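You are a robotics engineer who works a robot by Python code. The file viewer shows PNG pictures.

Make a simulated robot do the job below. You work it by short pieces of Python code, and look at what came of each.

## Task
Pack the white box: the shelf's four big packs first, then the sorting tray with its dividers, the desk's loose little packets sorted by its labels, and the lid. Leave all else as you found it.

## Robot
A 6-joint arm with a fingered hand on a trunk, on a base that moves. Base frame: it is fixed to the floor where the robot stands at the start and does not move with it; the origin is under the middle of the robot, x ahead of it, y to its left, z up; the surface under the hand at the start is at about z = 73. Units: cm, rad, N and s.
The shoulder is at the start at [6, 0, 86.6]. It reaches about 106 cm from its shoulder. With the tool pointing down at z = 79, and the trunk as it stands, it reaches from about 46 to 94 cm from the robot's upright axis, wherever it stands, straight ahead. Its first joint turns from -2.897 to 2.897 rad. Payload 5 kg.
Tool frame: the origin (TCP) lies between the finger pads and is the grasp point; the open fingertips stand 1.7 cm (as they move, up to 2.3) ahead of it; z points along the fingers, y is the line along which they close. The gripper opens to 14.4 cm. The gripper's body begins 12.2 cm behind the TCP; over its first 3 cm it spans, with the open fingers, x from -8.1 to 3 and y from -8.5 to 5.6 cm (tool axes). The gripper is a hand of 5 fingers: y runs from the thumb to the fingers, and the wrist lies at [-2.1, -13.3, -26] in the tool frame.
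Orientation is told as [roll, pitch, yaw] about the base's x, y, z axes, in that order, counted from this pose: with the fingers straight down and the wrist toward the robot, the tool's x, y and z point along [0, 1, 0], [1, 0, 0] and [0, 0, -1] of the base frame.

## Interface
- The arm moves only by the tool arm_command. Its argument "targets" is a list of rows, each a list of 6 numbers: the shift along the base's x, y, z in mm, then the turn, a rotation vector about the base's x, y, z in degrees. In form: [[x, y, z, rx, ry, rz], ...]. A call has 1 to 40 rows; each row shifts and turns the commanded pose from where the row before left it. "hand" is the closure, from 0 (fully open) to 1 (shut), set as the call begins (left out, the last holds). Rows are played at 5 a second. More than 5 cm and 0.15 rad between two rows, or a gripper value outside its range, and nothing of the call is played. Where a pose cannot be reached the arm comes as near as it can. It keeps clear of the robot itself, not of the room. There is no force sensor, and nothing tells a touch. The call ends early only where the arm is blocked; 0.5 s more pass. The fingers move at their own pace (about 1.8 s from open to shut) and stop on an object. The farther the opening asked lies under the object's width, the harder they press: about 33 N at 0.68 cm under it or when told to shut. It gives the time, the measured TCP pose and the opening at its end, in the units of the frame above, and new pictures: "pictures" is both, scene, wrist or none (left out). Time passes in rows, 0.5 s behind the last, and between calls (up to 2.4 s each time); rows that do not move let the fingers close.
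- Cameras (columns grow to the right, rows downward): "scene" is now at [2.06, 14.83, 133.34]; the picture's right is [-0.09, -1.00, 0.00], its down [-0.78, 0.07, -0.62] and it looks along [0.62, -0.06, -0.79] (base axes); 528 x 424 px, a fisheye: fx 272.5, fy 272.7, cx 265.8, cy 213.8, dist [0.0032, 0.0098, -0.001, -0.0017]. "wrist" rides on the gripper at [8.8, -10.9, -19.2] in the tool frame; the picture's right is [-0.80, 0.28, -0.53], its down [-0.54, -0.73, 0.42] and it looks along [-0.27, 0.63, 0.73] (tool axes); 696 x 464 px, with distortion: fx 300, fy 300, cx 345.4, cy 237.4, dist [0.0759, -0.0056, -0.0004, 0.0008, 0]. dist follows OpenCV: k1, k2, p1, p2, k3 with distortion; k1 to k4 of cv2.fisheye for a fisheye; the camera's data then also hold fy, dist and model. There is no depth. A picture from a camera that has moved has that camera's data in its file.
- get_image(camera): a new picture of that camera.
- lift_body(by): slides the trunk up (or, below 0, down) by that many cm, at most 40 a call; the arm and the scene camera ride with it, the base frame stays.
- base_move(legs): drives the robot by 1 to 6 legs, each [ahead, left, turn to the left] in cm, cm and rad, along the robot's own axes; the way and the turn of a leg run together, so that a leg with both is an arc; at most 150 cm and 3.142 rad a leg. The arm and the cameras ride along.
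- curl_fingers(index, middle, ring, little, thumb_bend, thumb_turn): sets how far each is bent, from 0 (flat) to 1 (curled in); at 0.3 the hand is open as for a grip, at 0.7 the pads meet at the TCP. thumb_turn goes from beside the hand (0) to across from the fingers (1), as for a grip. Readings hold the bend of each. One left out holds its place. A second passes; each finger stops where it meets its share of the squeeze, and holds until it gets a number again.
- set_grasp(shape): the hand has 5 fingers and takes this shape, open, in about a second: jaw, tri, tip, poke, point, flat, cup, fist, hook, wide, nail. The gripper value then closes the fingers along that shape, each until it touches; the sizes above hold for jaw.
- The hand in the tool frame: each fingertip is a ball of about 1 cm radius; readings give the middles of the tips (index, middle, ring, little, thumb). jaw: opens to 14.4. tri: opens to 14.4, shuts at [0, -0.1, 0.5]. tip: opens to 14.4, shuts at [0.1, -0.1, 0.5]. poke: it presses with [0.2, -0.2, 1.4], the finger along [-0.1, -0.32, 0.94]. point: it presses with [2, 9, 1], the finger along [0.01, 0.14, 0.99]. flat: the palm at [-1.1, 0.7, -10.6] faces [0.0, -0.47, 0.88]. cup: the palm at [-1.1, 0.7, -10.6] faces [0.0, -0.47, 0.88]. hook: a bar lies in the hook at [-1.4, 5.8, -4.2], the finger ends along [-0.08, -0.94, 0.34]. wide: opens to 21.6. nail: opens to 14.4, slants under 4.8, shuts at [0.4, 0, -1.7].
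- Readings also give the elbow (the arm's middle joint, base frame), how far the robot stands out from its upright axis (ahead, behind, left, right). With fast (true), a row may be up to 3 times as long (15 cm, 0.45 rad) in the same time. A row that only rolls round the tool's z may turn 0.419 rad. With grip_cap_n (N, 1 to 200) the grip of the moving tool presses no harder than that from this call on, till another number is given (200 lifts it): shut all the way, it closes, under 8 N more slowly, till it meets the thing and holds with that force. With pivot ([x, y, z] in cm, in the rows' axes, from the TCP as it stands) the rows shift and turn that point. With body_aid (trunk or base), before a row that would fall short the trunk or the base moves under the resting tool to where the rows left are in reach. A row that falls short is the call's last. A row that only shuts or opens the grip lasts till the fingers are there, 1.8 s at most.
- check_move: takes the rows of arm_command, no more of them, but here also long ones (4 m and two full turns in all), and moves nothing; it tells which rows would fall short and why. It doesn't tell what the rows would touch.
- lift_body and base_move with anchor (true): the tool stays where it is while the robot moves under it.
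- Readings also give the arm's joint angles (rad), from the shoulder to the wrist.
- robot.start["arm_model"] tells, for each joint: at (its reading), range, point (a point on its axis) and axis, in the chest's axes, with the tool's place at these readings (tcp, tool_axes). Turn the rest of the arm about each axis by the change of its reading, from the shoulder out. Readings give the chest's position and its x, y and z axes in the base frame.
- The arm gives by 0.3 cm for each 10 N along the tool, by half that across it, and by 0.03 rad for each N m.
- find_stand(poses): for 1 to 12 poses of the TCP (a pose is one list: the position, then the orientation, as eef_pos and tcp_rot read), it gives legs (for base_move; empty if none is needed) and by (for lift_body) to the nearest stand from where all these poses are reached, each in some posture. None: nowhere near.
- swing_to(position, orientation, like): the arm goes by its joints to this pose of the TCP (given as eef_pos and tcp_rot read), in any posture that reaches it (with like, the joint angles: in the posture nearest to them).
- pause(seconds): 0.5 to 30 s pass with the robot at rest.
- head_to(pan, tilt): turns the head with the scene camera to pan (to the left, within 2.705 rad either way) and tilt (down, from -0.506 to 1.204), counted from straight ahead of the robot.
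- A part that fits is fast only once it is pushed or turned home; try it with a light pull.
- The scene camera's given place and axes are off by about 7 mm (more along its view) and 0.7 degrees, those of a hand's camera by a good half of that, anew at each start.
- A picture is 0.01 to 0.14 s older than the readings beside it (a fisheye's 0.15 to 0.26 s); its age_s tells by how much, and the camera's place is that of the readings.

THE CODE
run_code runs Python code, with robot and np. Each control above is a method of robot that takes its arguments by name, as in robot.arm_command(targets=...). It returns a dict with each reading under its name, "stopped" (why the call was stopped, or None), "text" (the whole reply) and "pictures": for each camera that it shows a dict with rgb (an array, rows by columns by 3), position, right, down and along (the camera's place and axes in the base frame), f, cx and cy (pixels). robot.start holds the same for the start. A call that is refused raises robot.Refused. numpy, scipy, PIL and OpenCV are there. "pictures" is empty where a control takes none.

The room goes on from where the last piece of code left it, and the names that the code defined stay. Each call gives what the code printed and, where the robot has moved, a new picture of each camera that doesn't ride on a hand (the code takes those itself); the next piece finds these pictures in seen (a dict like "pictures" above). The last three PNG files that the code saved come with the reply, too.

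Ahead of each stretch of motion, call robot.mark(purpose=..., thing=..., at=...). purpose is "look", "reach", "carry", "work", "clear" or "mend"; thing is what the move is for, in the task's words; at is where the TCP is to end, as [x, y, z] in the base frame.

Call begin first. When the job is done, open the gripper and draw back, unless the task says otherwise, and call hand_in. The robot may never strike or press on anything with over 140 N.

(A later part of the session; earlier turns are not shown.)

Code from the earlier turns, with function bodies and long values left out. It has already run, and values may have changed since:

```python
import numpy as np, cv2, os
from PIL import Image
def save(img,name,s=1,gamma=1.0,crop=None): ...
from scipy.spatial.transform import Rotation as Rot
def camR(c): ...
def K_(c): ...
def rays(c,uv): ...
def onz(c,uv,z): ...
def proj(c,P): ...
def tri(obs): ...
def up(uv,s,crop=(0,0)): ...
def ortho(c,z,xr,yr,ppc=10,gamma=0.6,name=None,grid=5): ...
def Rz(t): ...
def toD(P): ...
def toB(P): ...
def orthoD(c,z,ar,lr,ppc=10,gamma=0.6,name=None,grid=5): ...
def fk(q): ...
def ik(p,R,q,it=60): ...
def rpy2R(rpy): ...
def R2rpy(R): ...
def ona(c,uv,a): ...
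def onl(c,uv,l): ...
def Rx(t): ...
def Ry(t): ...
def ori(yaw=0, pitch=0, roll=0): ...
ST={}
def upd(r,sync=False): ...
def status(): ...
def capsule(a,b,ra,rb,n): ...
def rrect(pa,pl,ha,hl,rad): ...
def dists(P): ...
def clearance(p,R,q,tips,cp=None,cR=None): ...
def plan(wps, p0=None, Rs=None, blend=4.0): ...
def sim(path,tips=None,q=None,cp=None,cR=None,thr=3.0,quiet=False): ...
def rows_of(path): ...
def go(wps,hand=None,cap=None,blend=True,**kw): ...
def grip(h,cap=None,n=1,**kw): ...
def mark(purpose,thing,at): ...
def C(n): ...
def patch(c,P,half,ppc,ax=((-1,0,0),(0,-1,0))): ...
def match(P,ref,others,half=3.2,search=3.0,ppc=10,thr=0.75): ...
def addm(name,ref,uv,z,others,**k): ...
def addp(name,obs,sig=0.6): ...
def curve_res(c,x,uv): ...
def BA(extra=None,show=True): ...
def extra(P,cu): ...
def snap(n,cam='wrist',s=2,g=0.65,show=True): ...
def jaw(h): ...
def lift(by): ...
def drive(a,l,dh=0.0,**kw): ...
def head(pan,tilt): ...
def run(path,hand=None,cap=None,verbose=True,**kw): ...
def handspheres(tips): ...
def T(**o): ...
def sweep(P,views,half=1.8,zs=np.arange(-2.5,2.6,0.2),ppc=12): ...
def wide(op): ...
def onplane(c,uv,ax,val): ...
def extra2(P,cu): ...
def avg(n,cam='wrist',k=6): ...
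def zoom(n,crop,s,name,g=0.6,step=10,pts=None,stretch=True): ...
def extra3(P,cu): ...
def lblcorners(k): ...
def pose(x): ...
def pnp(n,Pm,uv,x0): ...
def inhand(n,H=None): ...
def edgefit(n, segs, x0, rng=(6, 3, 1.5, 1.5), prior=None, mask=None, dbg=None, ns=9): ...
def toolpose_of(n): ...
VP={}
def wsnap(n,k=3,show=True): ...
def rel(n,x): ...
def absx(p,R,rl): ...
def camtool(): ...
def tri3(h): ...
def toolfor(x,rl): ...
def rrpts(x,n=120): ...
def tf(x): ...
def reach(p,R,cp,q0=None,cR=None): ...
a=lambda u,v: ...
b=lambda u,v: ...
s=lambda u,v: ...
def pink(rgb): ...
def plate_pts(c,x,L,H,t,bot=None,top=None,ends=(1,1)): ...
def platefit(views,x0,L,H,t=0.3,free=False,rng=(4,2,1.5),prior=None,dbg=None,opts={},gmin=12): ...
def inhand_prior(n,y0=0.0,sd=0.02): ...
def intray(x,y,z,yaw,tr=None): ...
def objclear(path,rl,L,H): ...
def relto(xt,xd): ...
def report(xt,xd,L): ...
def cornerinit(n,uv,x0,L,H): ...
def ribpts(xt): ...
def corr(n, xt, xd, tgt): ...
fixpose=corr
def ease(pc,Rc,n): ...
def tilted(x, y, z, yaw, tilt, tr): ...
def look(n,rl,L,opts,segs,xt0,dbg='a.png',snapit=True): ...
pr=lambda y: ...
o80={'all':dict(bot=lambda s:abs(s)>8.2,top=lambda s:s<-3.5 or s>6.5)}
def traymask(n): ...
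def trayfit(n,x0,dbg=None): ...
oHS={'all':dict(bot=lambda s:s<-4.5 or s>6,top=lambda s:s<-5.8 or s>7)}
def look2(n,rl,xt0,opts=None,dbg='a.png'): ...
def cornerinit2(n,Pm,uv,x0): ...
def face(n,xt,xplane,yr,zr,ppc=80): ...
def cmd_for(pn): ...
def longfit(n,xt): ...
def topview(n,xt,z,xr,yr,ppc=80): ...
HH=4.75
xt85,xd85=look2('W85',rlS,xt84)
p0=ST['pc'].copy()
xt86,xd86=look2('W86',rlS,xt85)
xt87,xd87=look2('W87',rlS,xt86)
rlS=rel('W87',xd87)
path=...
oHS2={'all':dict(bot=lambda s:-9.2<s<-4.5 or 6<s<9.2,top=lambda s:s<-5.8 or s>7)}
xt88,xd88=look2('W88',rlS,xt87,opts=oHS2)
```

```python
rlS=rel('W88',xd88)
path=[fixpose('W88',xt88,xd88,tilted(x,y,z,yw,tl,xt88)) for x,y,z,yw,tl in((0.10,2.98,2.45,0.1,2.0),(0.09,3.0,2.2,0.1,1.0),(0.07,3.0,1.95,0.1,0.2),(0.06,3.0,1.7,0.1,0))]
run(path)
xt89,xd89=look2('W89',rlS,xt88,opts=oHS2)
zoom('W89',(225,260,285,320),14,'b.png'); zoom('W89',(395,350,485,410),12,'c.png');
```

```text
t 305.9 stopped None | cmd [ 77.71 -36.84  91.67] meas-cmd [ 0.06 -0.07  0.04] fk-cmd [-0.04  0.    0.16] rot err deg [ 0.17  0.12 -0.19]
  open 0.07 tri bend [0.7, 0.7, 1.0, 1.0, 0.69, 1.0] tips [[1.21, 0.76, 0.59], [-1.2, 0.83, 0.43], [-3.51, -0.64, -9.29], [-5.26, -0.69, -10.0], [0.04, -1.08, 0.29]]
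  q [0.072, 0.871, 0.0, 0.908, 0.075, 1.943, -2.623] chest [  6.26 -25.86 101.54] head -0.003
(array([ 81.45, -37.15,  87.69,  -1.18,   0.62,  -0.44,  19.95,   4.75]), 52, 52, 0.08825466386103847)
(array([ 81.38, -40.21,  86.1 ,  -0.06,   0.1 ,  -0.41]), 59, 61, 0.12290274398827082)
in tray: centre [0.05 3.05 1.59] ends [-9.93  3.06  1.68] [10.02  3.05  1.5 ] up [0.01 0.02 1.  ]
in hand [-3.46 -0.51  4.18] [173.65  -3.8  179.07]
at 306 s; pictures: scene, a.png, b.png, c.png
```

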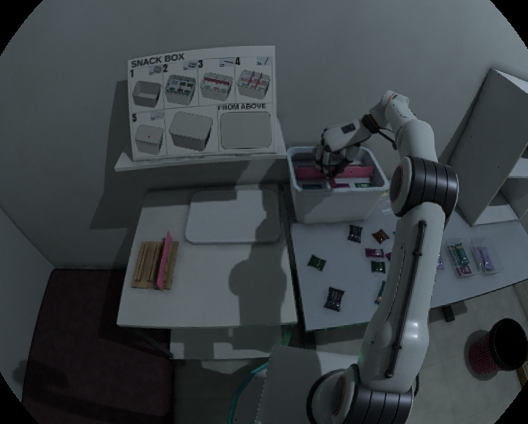

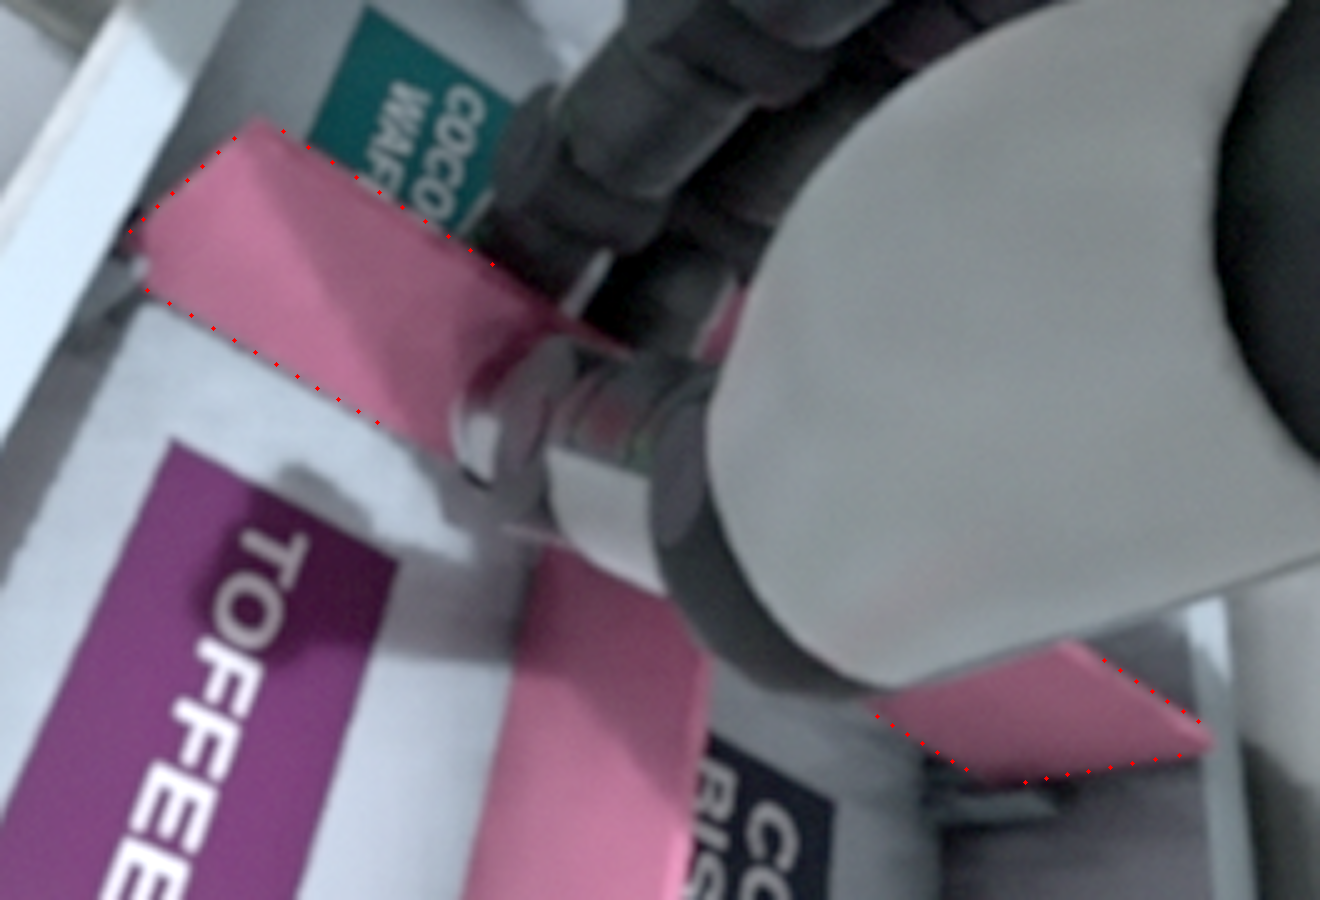

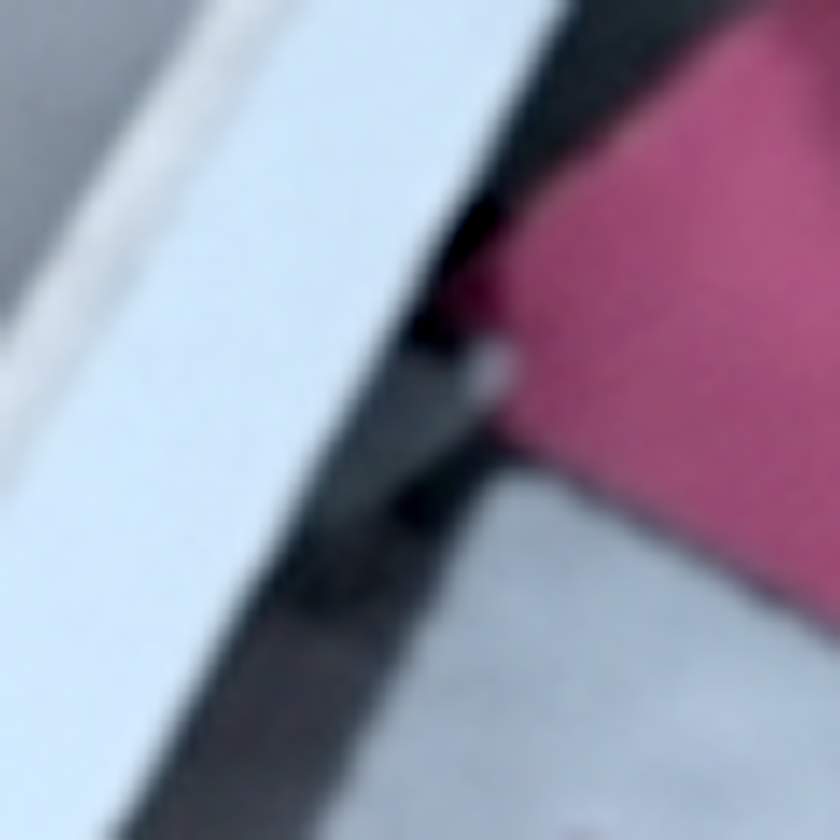

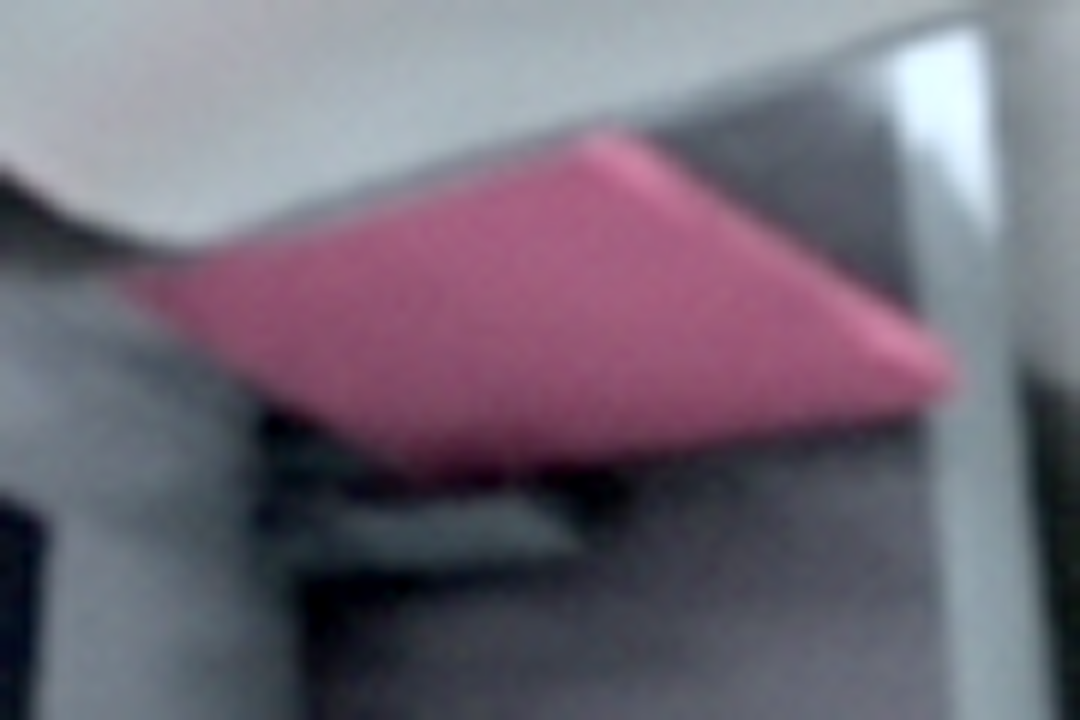

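```python
rlS=rel('W89',xd89)
pc,Rc=fixpose('W89',xt89,xd89,tilted(0.02,3.04,-0.25,0,0,xt89)); Rc=ST['Rc']; pc=np.r_[ST['pc'][:2]+[-0.03,0],pc[2]]
run(plan([(pc,Rc,0.45)],blend=0))
rlx=(rlS[0]-[0,0,0.1],rlS[1])
try: xt90,xd90=look2('W90',rlx,xt89,opts=oHS2)
except Exception as e: print(e)
zoom('W90',(200,230,510,430),4,'b.png');
```

```text
t 307.0 stopped None | cmd [ 77.68 -36.84  89.8 ] meas-cmd [0.08 0.03 0.13] fk-cmd [-0.03  0.01  0.38] rot err deg [ 0.17  0.12 -0.19]
  open 0.08 tri bend [0.7, 0.7, 1.0, 1.0, 0.69, 1.0] tips [[1.21, 0.76, 0.59], [-1.2, 0.83, 0.43], [-3.51, -0.64, -9.29], [-5.26, -0.69, -10.0], [0.04, -1.08, 0.29]]
  q [0.072, 0.878, 0.0, 0.937, 0.096, 1.902, -2.627] chest [  6.25 -25.87 101.55] head -0.003
(array([ 81.61, -37.1 ,  86.08,  -1.25,  -0.37,  -0.78,  19.95,   4.75]), 45, 45, 0.0767379916923734)
(array([ 81.5 , -40.22,  86.18,  -0.09,   0.04,  -0.45]), 60, 61, 0.1034133382988562)
in tray: centre [ 0.09  3.12 -0.09] ends [-9.89  3.18 -0.16] [10.06  3.06 -0.02] up [-0.01  0.02  1.  ]
in hand [-3.65 -0.54  4.02] [173.58  -2.78 179.31]
at 307 s; pictures: scene, a.png, b.png
```

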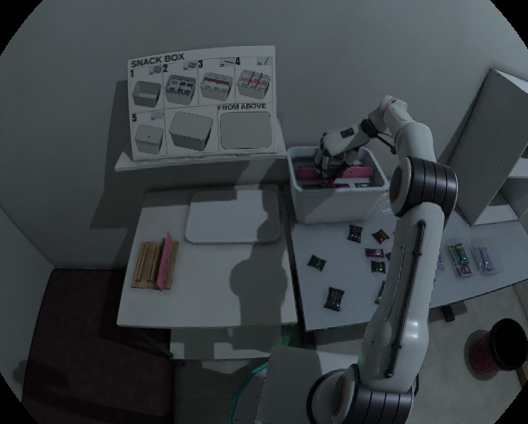

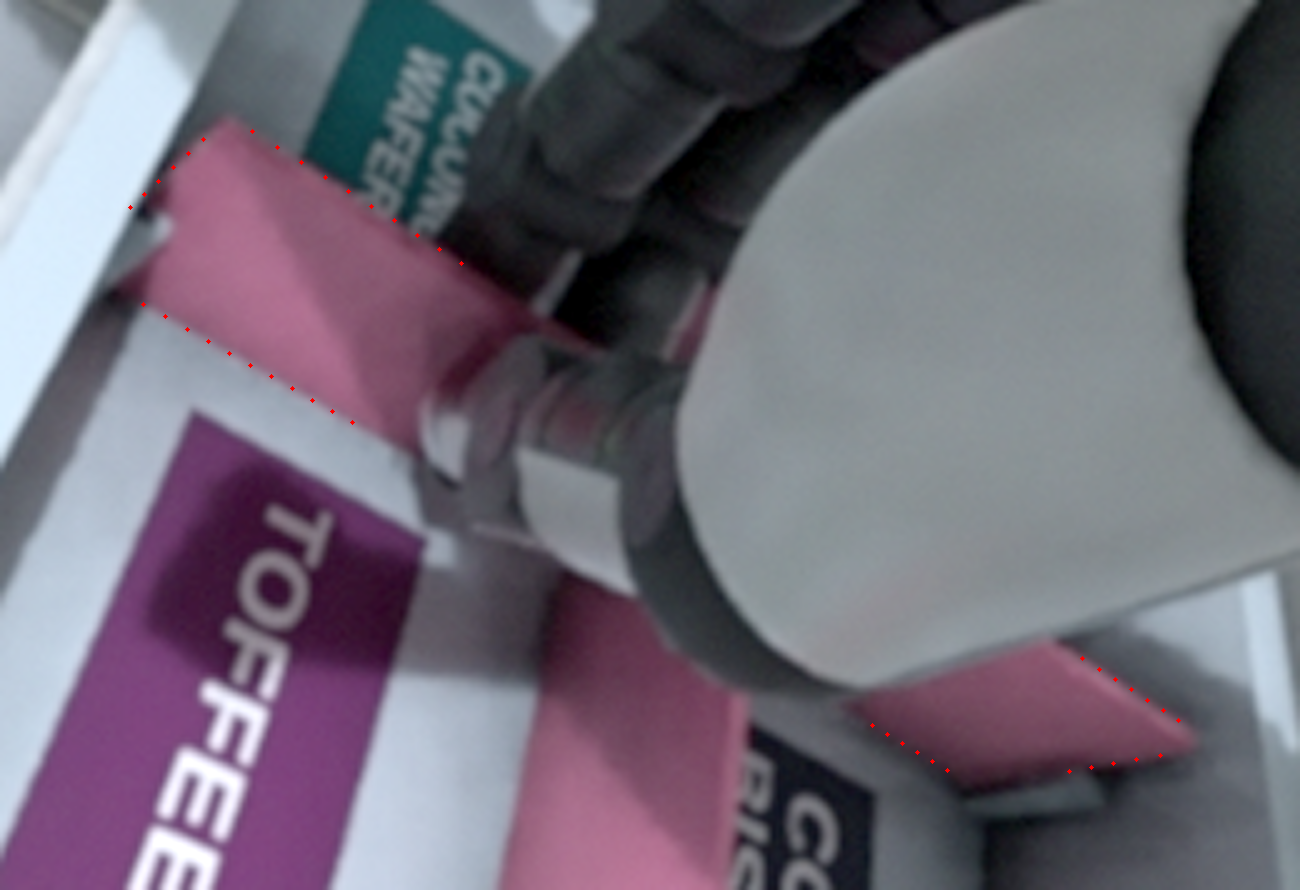

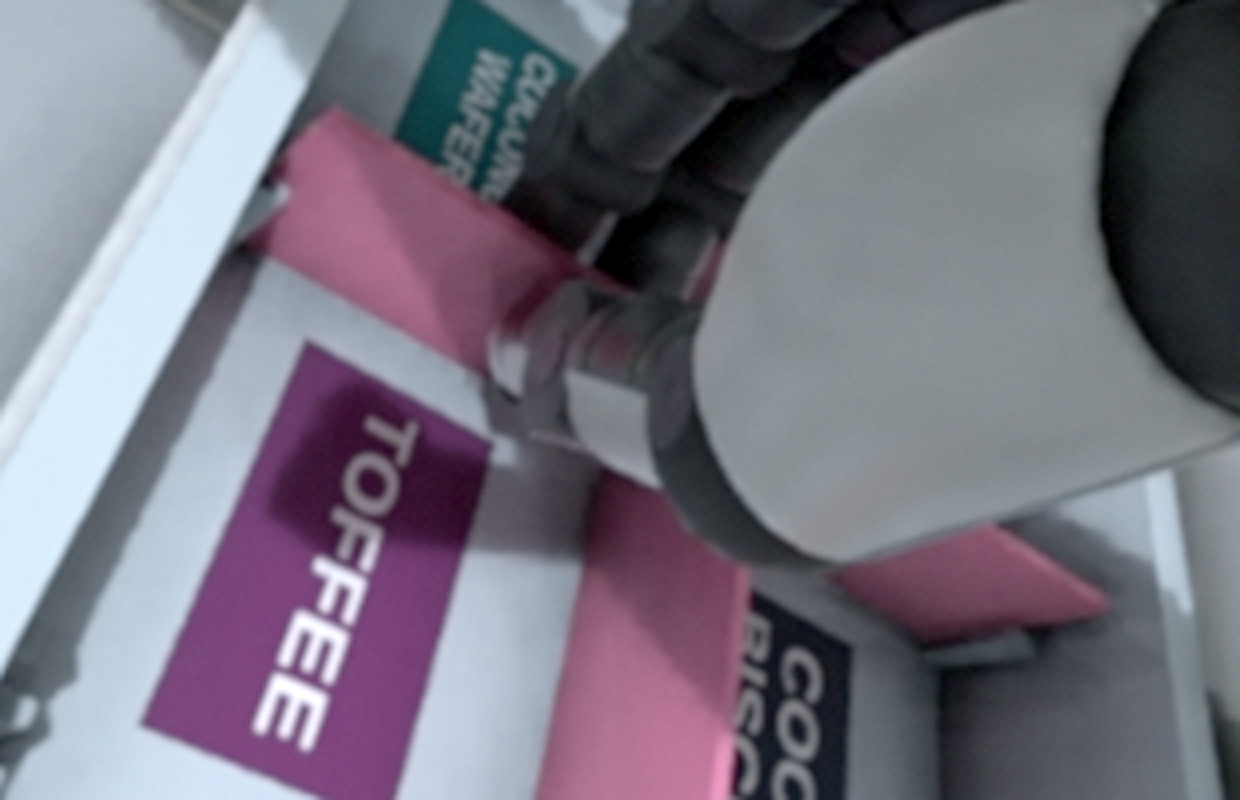

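```python
LS=19.9
p0=ST['pc'].copy(); G2=np.array([55.4,18.65,78.0])
path=plan([(p0+[0,0,0.3],None,0.25),(p0+[-0.5,0,6],None,3.0),((63,-32,98),ori(88),4.5),((56,-10,95),None,4.5),((55.4,18,85.5),ori(87),4.5),((55.4,18.65,82),ori(87),2.5),(G2,None,1.4)])
sim(path,tips=tri3(0.868)); print(np.array([q[0] for q in path[:7]]))
mark('clear','short divider',path[4][0])
run(path[:5],hand=0.85,verbose=False)
wsnap('W91')
mark('reach','short divider',G2)
run(path[5:])
wsnap('W92',show=False); zoom('W92',(100,150,500,464),3,'b.png');
o=platefit(['W92'],[58.6,18.35,74.0,0,0,-3.1],LS,HH,opts=o80,rng=(8,5,3,1.5),prior=lambda y:np.array([y[4]/0.3])); print(o)
r_=rel('W92',o[0]); print('in hand',r_[0],Rot.from_matrix(r_[1]).as_euler('xyz',degrees=True), 'at tips', r_[0]+r_[1]@np.array([-3.2,0,3.5]))
```

```text
rows 25 ikerr 0.00 qend [-0.92  0.58  1.73  0.77  0.71 -1.82] margin [1.94 1.18 0.62 2.09 0.88 0.37] maxdq 0.20 min|q6| 0.71
   close: []
[[ 77.68 -36.84  89.87]
 [ 77.64 -36.84  90.55]
 [ 77.47 -36.84  92.56]
 [ 76.44 -36.56  94.98]
 [ 73.57 -35.61  96.34]
 [ 69.5  -34.22  96.99]
 [ 65.54 -32.68  97.57]]
t 314.2 stopped None | cmd [55.4  18.65 78.  ] meas-cmd [-0.02  0.11 -0.05] fk-cmd [-0.13  0.01  0.21] rot err deg [-0.04  0.35  0.02]
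  open 2.07 tri bend [0.64, 0.65, 0.95, 0.96, 0.64, 1.0] tips [[1.25, 2.1, 0.57], [-1.23, 2.01, 0.52], [-3.5, -0.97, -7.97], [-5.13, -1.2, -8.67], [-0.12, -2.16, 0.35]]
  q [-0.918, 0.579, 0.0, 1.731, 0.766, 0.714, -1.813] chest [  6.12 -25.72 101.57] head -0.003
(array([58.59, 18.4 , 73.96, -0.27,  0.21, -2.88, 19.9 ,  4.75]), 43, 44, 0.09364752222697237, array([0.02, 0.02, 0.06, 0.2 , 0.21, 0.12, 0.  , 0.  ]))
in hand [-3.25 -0.18  3.97] [179.78   0.14 179.9 ] at tips [-0.04 -0.18  0.48]
at 314 s; pictures: scene, W91.png, b.png
```

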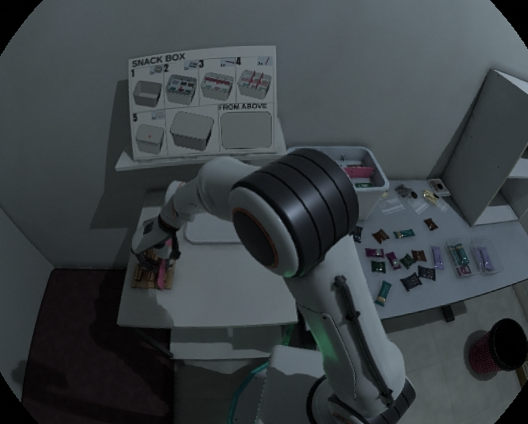

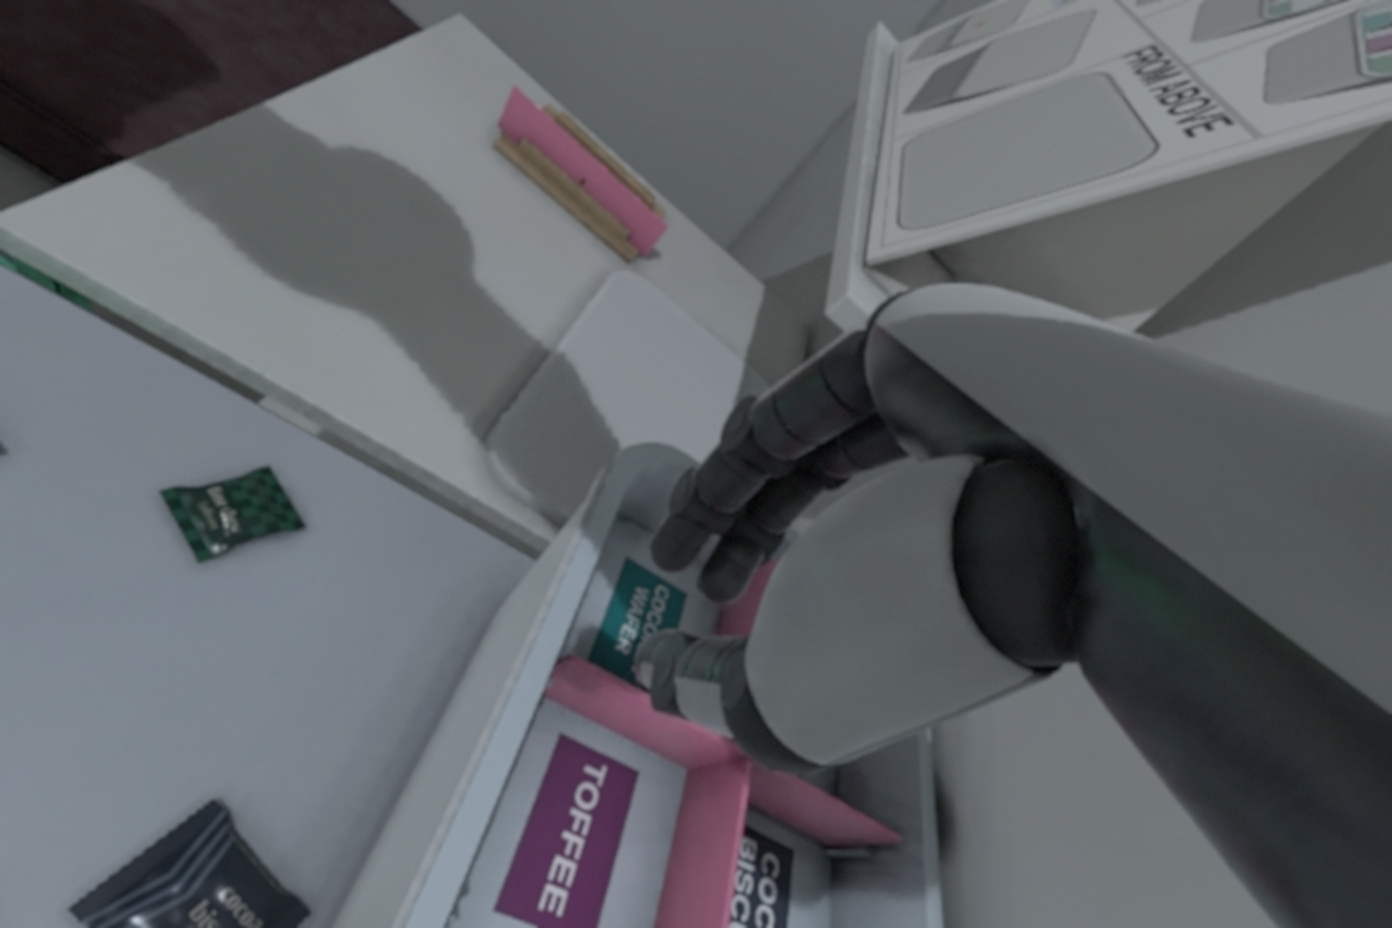

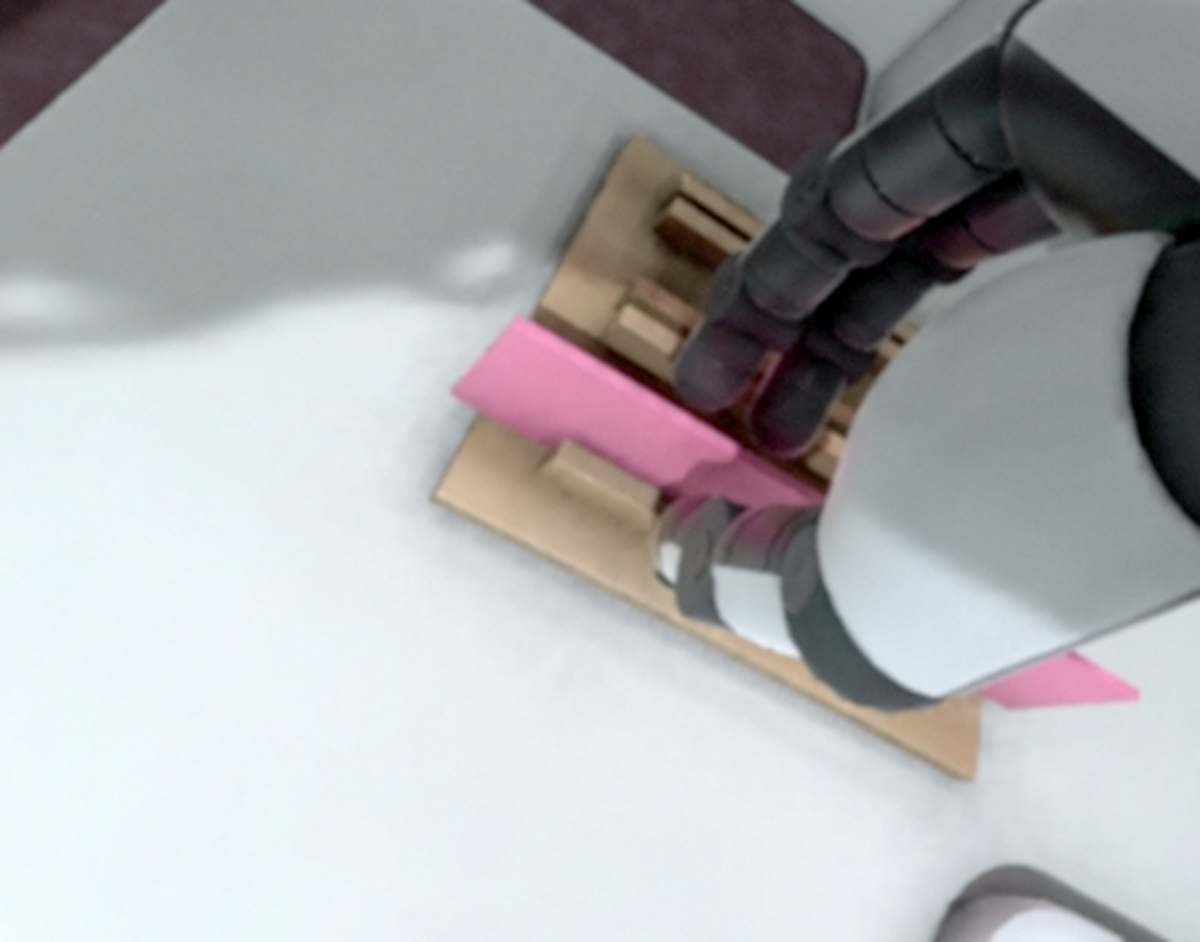

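```python
TR=np.r_[81.38,-40.2,86.12,0,0,-0.42]
rlS=(np.array([-3.3,-0.5,4.05]),Rot.from_euler('xyz',[175,-2,178.5],degrees=True).as_matrix())
ph,Rh=toolfor(intray(0,-5.92,6.3,0),rlS); print(ph)
A=plan([(G2+[0,0,2.5],None,1.2),(G2+[0,-1,9],None,3.5),((55,-10,97),None,4.5)])
qA=sim(A,tips=tri3(1)); objclear(A,rlS,LS,HH)
cpB=np.array([6.2,-48,101.55]); dl=cpB-ST['cp']
B=plan([((64,-44,98),Rh,4.5),(ph,Rh,3.0)],p0=A[-1][0]+dl,Rs=A[-1][1])
sim(B,tips=tri3(1),q=qA,cp=cpB); objclear(B,rlS,LS,HH)
```

```text
[ 77.91 -45.85  96.39]
rows 13 ikerr 0.00 qend [-0.38  0.06  1.95  0.33  1.35 -2.12] margin [1.94 1.48 0.62 2.1  1.51 0.88] maxdq 0.09 min|q6| 0.71
   close: []
   object close: {'cart': (1.0, 0)}
rows 10 ikerr 0.00 qend [-0.11  0.74  1.02  0.17  1.81 -2.39] margin [2.48 1.32 0.62 2.53 1.05 0.56] maxdq 0.14 min|q6| 1.35
   close: []
   object close: {'box': (0.9, 8), 'wall': (2.9, 9)}
at 314 s; pictures: none, as the robot has not moved
```

```python
mark('reach','short divider',G2)
run([(G2,ST['Rc'])]*5,hand=1.0,cap=9)
mark('carry','short divider',ph-[0,0,6.3])
run(A,verbose=False)
drive(6.2,-48)
B=plan([((64,-44,98),Rh,4.5),(ph+[-2.5,0,1.2],Rh,3.5),(ph,Rh,1.6)])
sim(B,tips=tri3(1)); objclear(B,rlS,LS,HH)
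run(B)
wsnap('W93')
```

```text
t 316.5 stopped None | cmd [55.4  18.65 78.  ] meas-cmd [-0.03  0.11 -0.06] fk-cmd [-0.12  0.01  0.2 ] rot err deg [-0.04  0.35  0.02]
  open 0.01 tri bend [0.7, 0.7, 1.0, 1.0, 0.7, 1.0] tips [[1.24, 0.93, 0.59], [-1.21, 0.94, 0.52], [-3.45, -0.83, -9.21], [-5.23, -0.84, -9.96], [-0.02, -1.16, 0.44]]
  q [-0.918, 0.579, 0.0, 1.731, 0.766, 0.714, -1.815] chest [  6.12 -25.72 101.57] head -0.003
t 321.4 stopped None | cmd [ 54.67 -32.16  97.03] meas-cmd [-0.05 -0.03  0.04] fk-cmd [ 0.05  0.03 -0.04] rot err deg [ 0.04 -0.01 -0.02]
  open 0.01 tri bend [0.7, 0.7, 1.0, 1.0, 0.7, 1.0] tips [[1.24, 0.93, 0.59], [-1.21, 0.94, 0.52], [-3.59, -0.74, -9.31], [-5.23, -0.84, -9.96], [-0.02, -1.16, 0.44]]
  q [-0.38, 0.051, 0.0, 1.951, 0.326, 1.36, -2.115] chest [  6.17 -47.86 101.49] head -0.006
rows 11 ikerr 0.00 qend [-0.11  0.74  1.01  0.16  1.82 -2.39] margin [2.48 1.32 0.61 2.54 1.05 0.57] maxdq 0.14 min|q6| 1.36
   close: []
   object close: {'box': (1.1, 8), 'wall': (2.9, 10)}
t 324.1 stopped None | cmd [ 77.91 -45.85  96.39] meas-cmd [ 0.06 -0.08  0.03] fk-cmd [ 0.07 -0.27  0.15] rot err deg [ 0.11  0.14 -0.24]
  open 0.01 tri bend [0.7, 0.7, 1.0, 1.0, 0.7, 1.0] tips [[1.24, 0.93, 0.59], [-1.21, 0.94, 0.52], [-3.54, -0.59, -9.27], [-5.23, -0.84, -9.96], [-0.02, -1.16, 0.44]]
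  q [-0.113, 0.74, 0.0, 1.014, 0.164, 1.813, -2.384] chest [  6.2  -48.13 101.55] head -0.006
at 324 s; pictures: scene, W93.png
```

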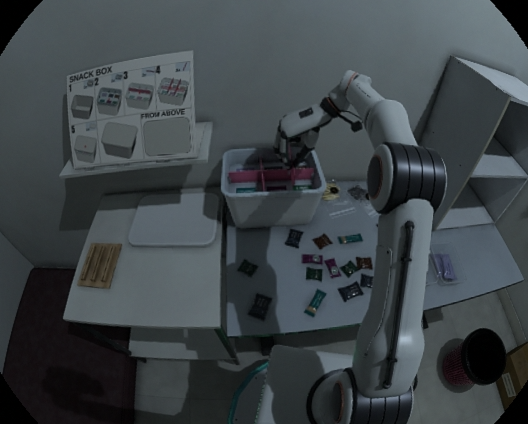

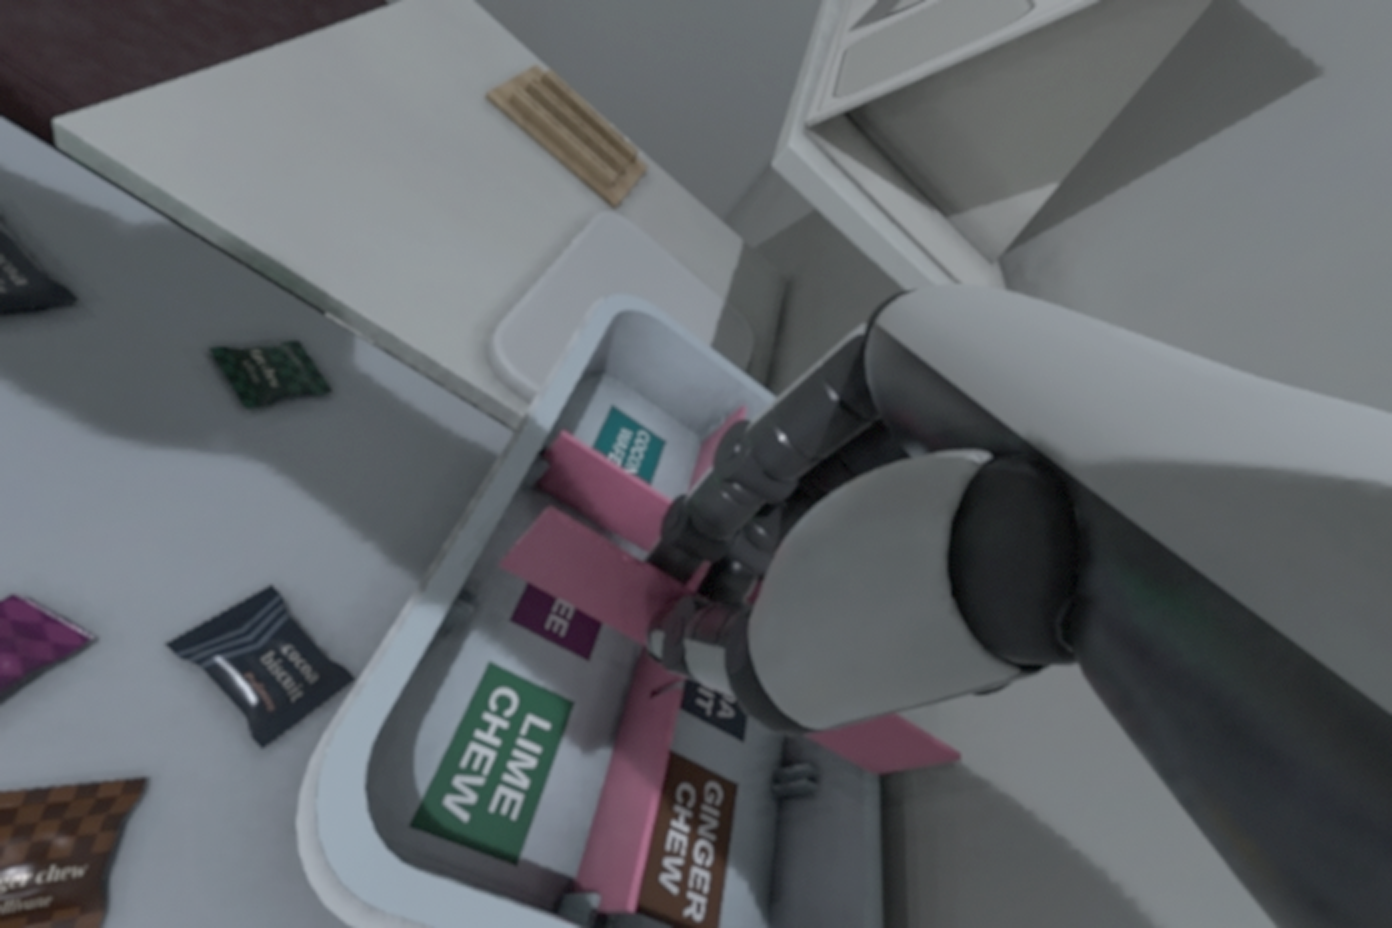

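```python
x0=cornerinit('W93',up([(550,507),(501,565),(962,757),(876,773)],2),absx(*VP['W93'],rlS),LS,HH)
o=platefit(['W93'],x0,LS,HH,rng=(3,2,1.5),opts=oHS,dbg='a.png',gmin=8); print(o); xd93=o[0]
xt93=trayfit('W93',TR,'b.png'); print(xt93); xt93=xt93[0]; report(xt93,xd93,LS)
rlS=rel('W93',xd93); print('in hand',rlS[0],Rot.from_matrix(rlS[1]).as_euler('xyz',degrees=True))
longfit.r=(7,12.5); b_,t_=longfit('W93',xt93)
ims=[face('W93',xt93,b_+(t_-b_)*0.6-0.15,(-8,-3.5),(0,6)),face('W93',xt93,9.55,(-8,-3.5),(-0.5,5.5)),np.vstack([topview('W93',xt93,2.5,(-11.5,-8.5),(-8,-3.5))]*2)]
Image.fromarray(np.hstack(ims)).save('c.png')
```

```text
(array([ 81.3 , -46.19,  92.49,   0.82,  -2.03,  -1.85,  19.9 ,   4.75]), 55, 55, 0.09105825307598149, array([0.03, 0.03, 0.06, 0.17, 0.27, 0.17, 0.  , 0.  ]))
(array([ 81.31, -40.28,  85.98,  -0.25,   0.16,  -0.42]), 93, 93, 0.11579603100515234)
in tray: centre [ 0.02 -5.94  6.49] ends [-9.92 -5.69  6.11] [ 9.96 -6.19  6.86] up [-0.04 -0.02  1.  ]
in hand [-3.22 -0.48  4.  ] [175.71   0.27 179.5 ]
W93 long: bottom x -0.02 top x -0.02 (20, 20, 0.05116675037948441)
at 324 s; pictures: a.png, b.png, c.png
```

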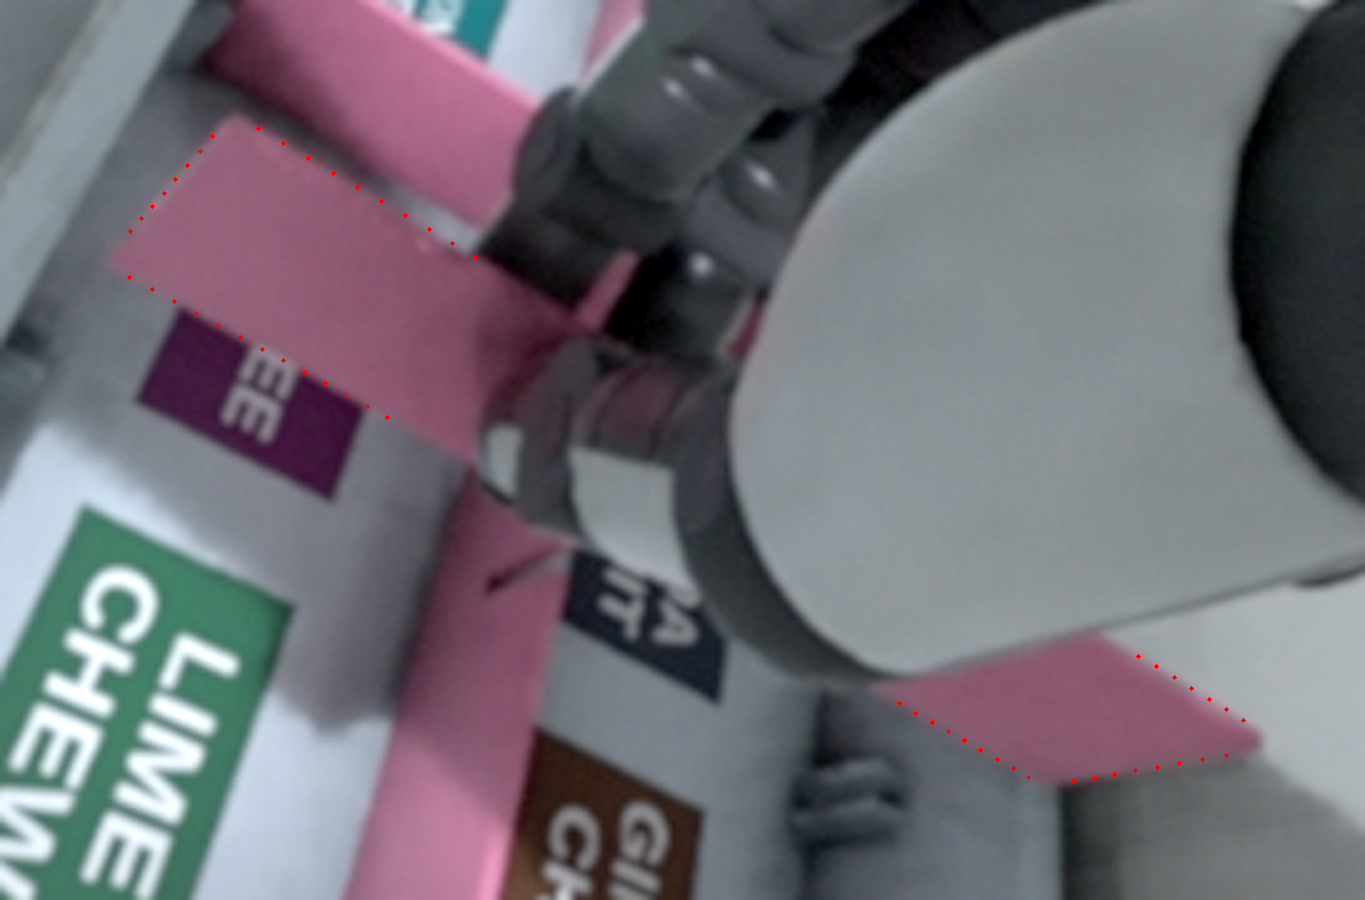

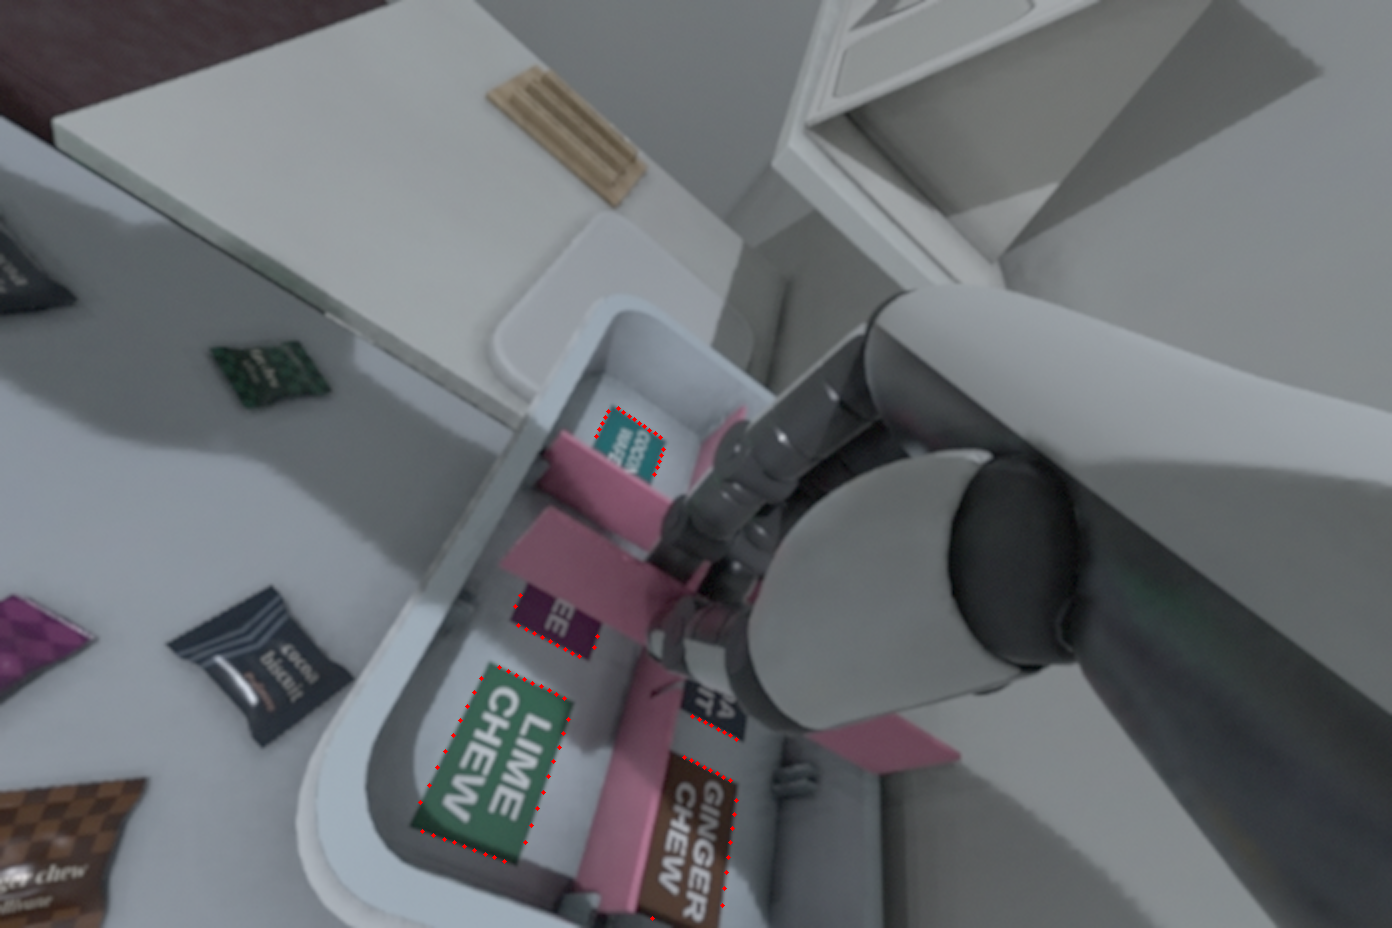

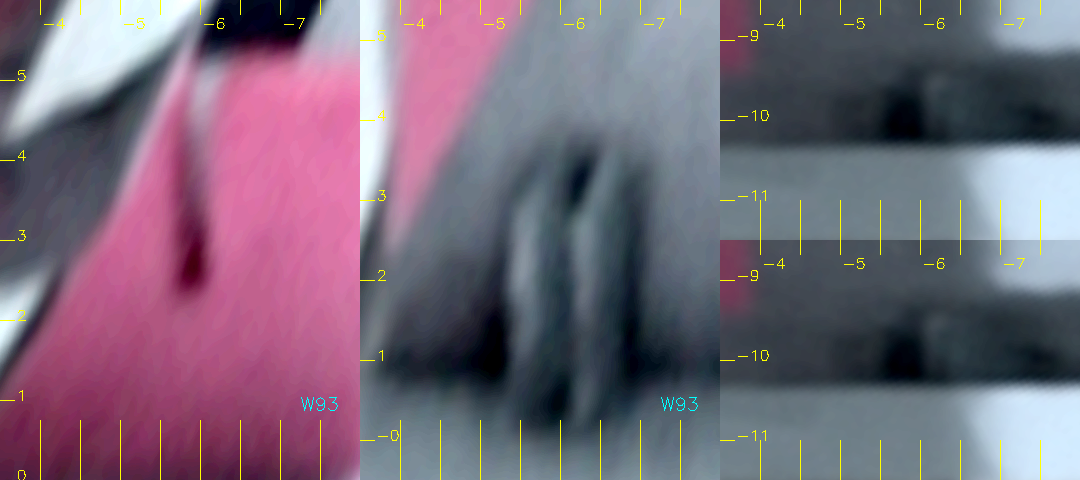

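```python
pc,Rc=fixpose('W93',xt93,xd93,tilted(0,-5.88,5.05,-0.2,0.6,xt93))
run(ease(pc,Rc,4))
xt94,xd94=look2('W94',rlS,xt93)
b_,t_=longfit('W94',xt94)
```

```text
t 325.2 stopped None | cmd [ 78.   -45.79  95.04] meas-cmd [ 0.01 -0.25 -0.02] fk-cmd [-0.   -0.16  0.13] rot err deg [ 0.18 -0.12 -0.09]
  open 0.01 tri bend [0.7, 0.7, 1.0, 1.0, 0.7, 1.0] tips [[1.24, 0.93, 0.59], [-1.21, 0.94, 0.52], [-3.54, -0.59, -9.27], [-5.23, -0.84, -9.96], [-0.02, -1.16, 0.44]]
  q [-0.124, 0.778, 0.0, 0.979, 0.129, 1.84, -2.393] chest [  6.21 -48.12 101.56] head -0.006
(array([ 81.29, -46.17,  91.28,  -0.33,  -0.49,  -0.33,  19.9 ,   4.75]), 55, 55, 0.09931368953624223)
(array([ 81.35, -40.31,  86.16,  -0.3 ,   0.18,  -0.49]), 84, 84, 0.1209537042139951)
in tray: centre [-0.03 -5.89  5.09] ends [-9.98 -5.91  4.97] [ 9.92 -5.86  5.21] up [-0.01  0.    1.  ]
in hand [-3.26 -0.35  3.75] [175.55   0.05 179.38]
W94 long: bottom x -0.02 top x -0.02 (20, 20, 0.12985430581631047)
at 325 s; pictures: scene, a.png
```

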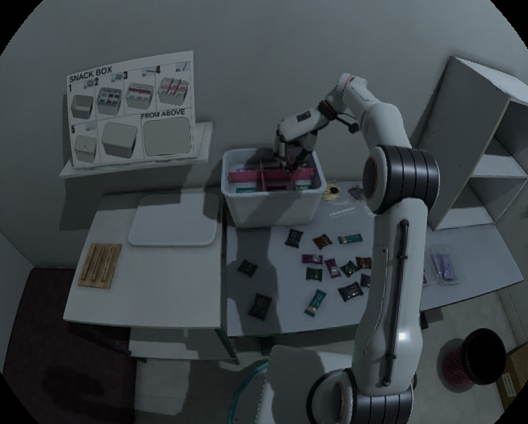

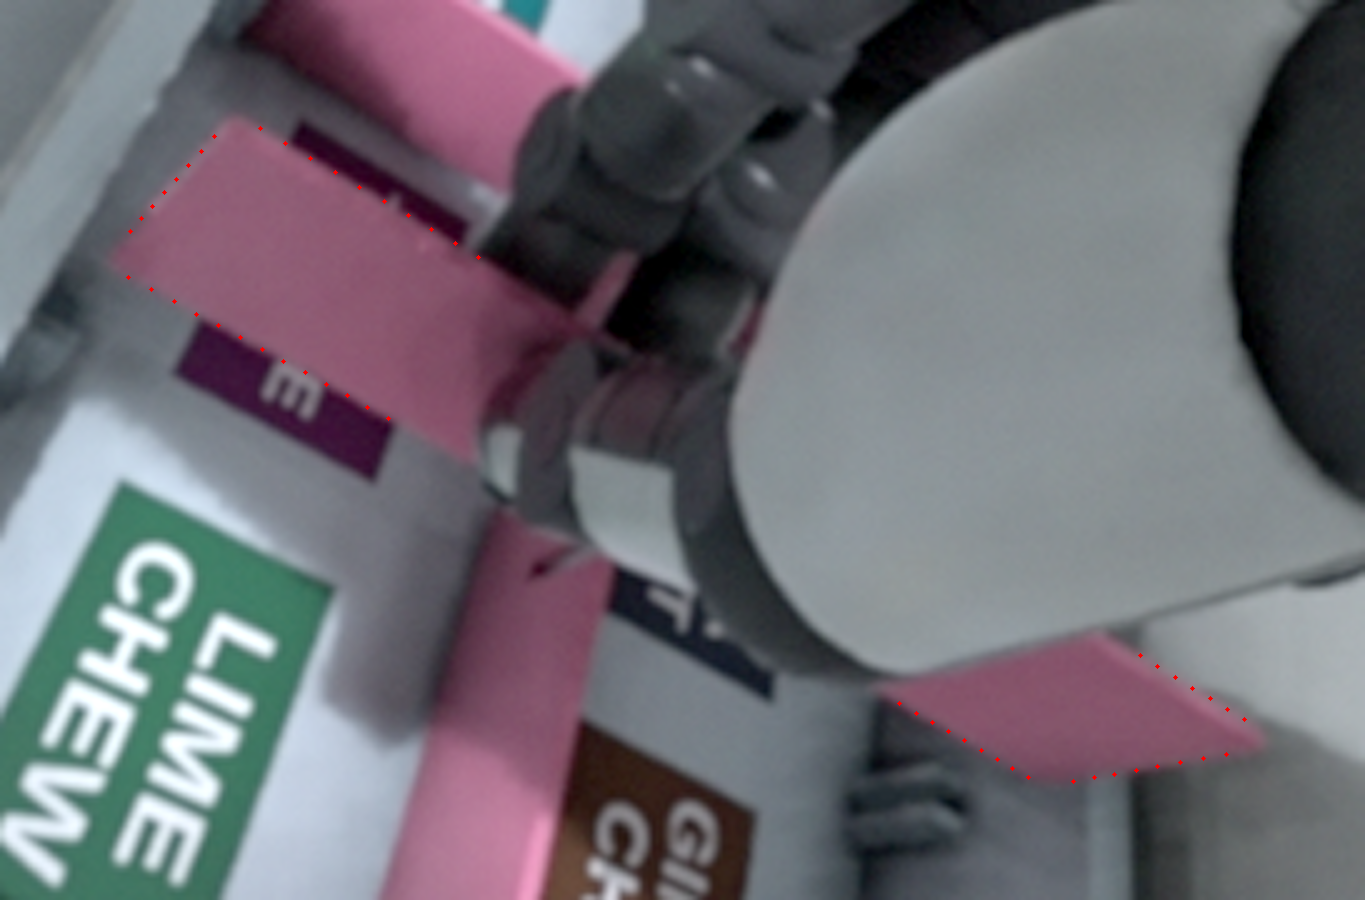

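```python
def inT(xt,xd):
    p,R=relto(xt,xd); return p,np.degrees(np.arctan2(R[1,0],R[0,0])),np.degrees(np.arcsin(R[2,0]))
xt,xd,n=xt94,xd94,'W94'
for k,(z,rows) in enumerate(((4.3,2),(2.9,3),(1.8,3),(-0.25,4))):
    rl=rel(n,xd); c_,yw,tl=inT(xt,xd)
    pc,Rc=fixpose(n,xt,xd,tilted(0.0,-5.89,z,-0.15,tl if z>0 else 0,xt))
    if z<0: pc=np.r_[ST['pc'][:2],pc[2]]; Rc=ST['Rc']
    p0=ST['pc'].copy(); run([(np.r_[pc[:2],p0[2]+(pc[2]-p0[2])*(i+1)/rows],Rc) for i in range(rows)],verbose=False)
    n='W%d'%(95+k); xt,xd=look2(n,rl,xt,opts=oHS2); c_,yw,tl=inT(xt,xd); print(n,c_,yw,tl)
    if abs(c_[2]-max(z,0))>0.3 or abs(tl)>2.2 or abs(yw)>1.3: print('check'); break
zoom(n,(200,230,510,430),4,'b.png');
```

```text
(array([ 81.25, -46.13,  90.45,  -0.47,  -0.4 ,  -0.35,  19.9 ,   4.75]), 53, 53, 0.12894023966826995)
(array([ 81.24, -40.32,  86.17,  -0.4 ,   0.25,  -0.47]), 87, 87, 0.1044774724900204)
in tray: centre [ 0.04 -5.84  4.24] ends [-9.91 -5.86  4.12] [ 9.99 -5.82  4.35] up [-0.01  0.    1.  ]
in hand [-3.26 -0.51  3.73] [175.41  -0.05 179.29]
W95 [ 0.04 -5.84  4.24] 0.12369490472217924 0.6523684521086506
(array([ 81.33, -46.22,  89.09,  -0.48,  -0.22,  -0.61,  19.9 ,   4.75]), 53, 53, 0.13596392300608762)
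(array([ 81.42, -40.21,  86.12,  -0.42,   0.26,  -0.55]), 77, 78, 0.11982271412641729)
in tray: centre [-0.05 -6.04  2.92] ends [-10.    -6.03   2.84] [ 9.9  -6.05  3.  ] up [-0.01  0.    1.  ]
in hand [-3.36 -0.47  3.67] [175.57  -0.12 179.11]
W96 [-0.05 -6.04  2.92] -0.06977078036600505 0.4803482347983986
(array([ 81.4 , -46.05,  87.99,  -1.69,  -0.57,  -0.58,  19.9 ,   4.75]), 53, 53, 0.0676069870612461)
(array([ 81.39, -40.2 ,  86.15,  -0.43,   0.24,  -0.55]), 74, 75, 0.12194671154452036)
in tray: centre [ 0.06 -5.87  1.8 ] ends [-9.88 -5.87  1.66] [10.01 -5.87  1.94] up [-0.01  0.02  1.  ]
in hand [-3.33 -0.4   3.77] [174.36   0.22 179.04]
W97 [ 0.06 -5.87  1.8 ] -0.019852638666629917 0.8153436888277653
(array([ 81.46, -46.02,  86.2 ,  -1.97,  -0.13,  -0.65,  19.9 ,   4.75]), 46, 46, 0.08911111123007451)
(array([ 81.45, -40.12,  86.14,  -0.42,   0.14,  -0.65]), 68, 68, 0.10742636476550091)
in tray: centre [ 0.08 -5.9   0.02] ends [-9.87 -5.9  -0.03] [10.03 -5.89  0.07] up [-0.01  0.03  1.  ]
in hand [-3.43 -0.49  3.84] [174.08  -0.2  179.15]
W98 [ 0.08 -5.9   0.02] 0.007483180854484371 0.2864668975677761
at 329 s; pictures: scene, a.png, b.png
```

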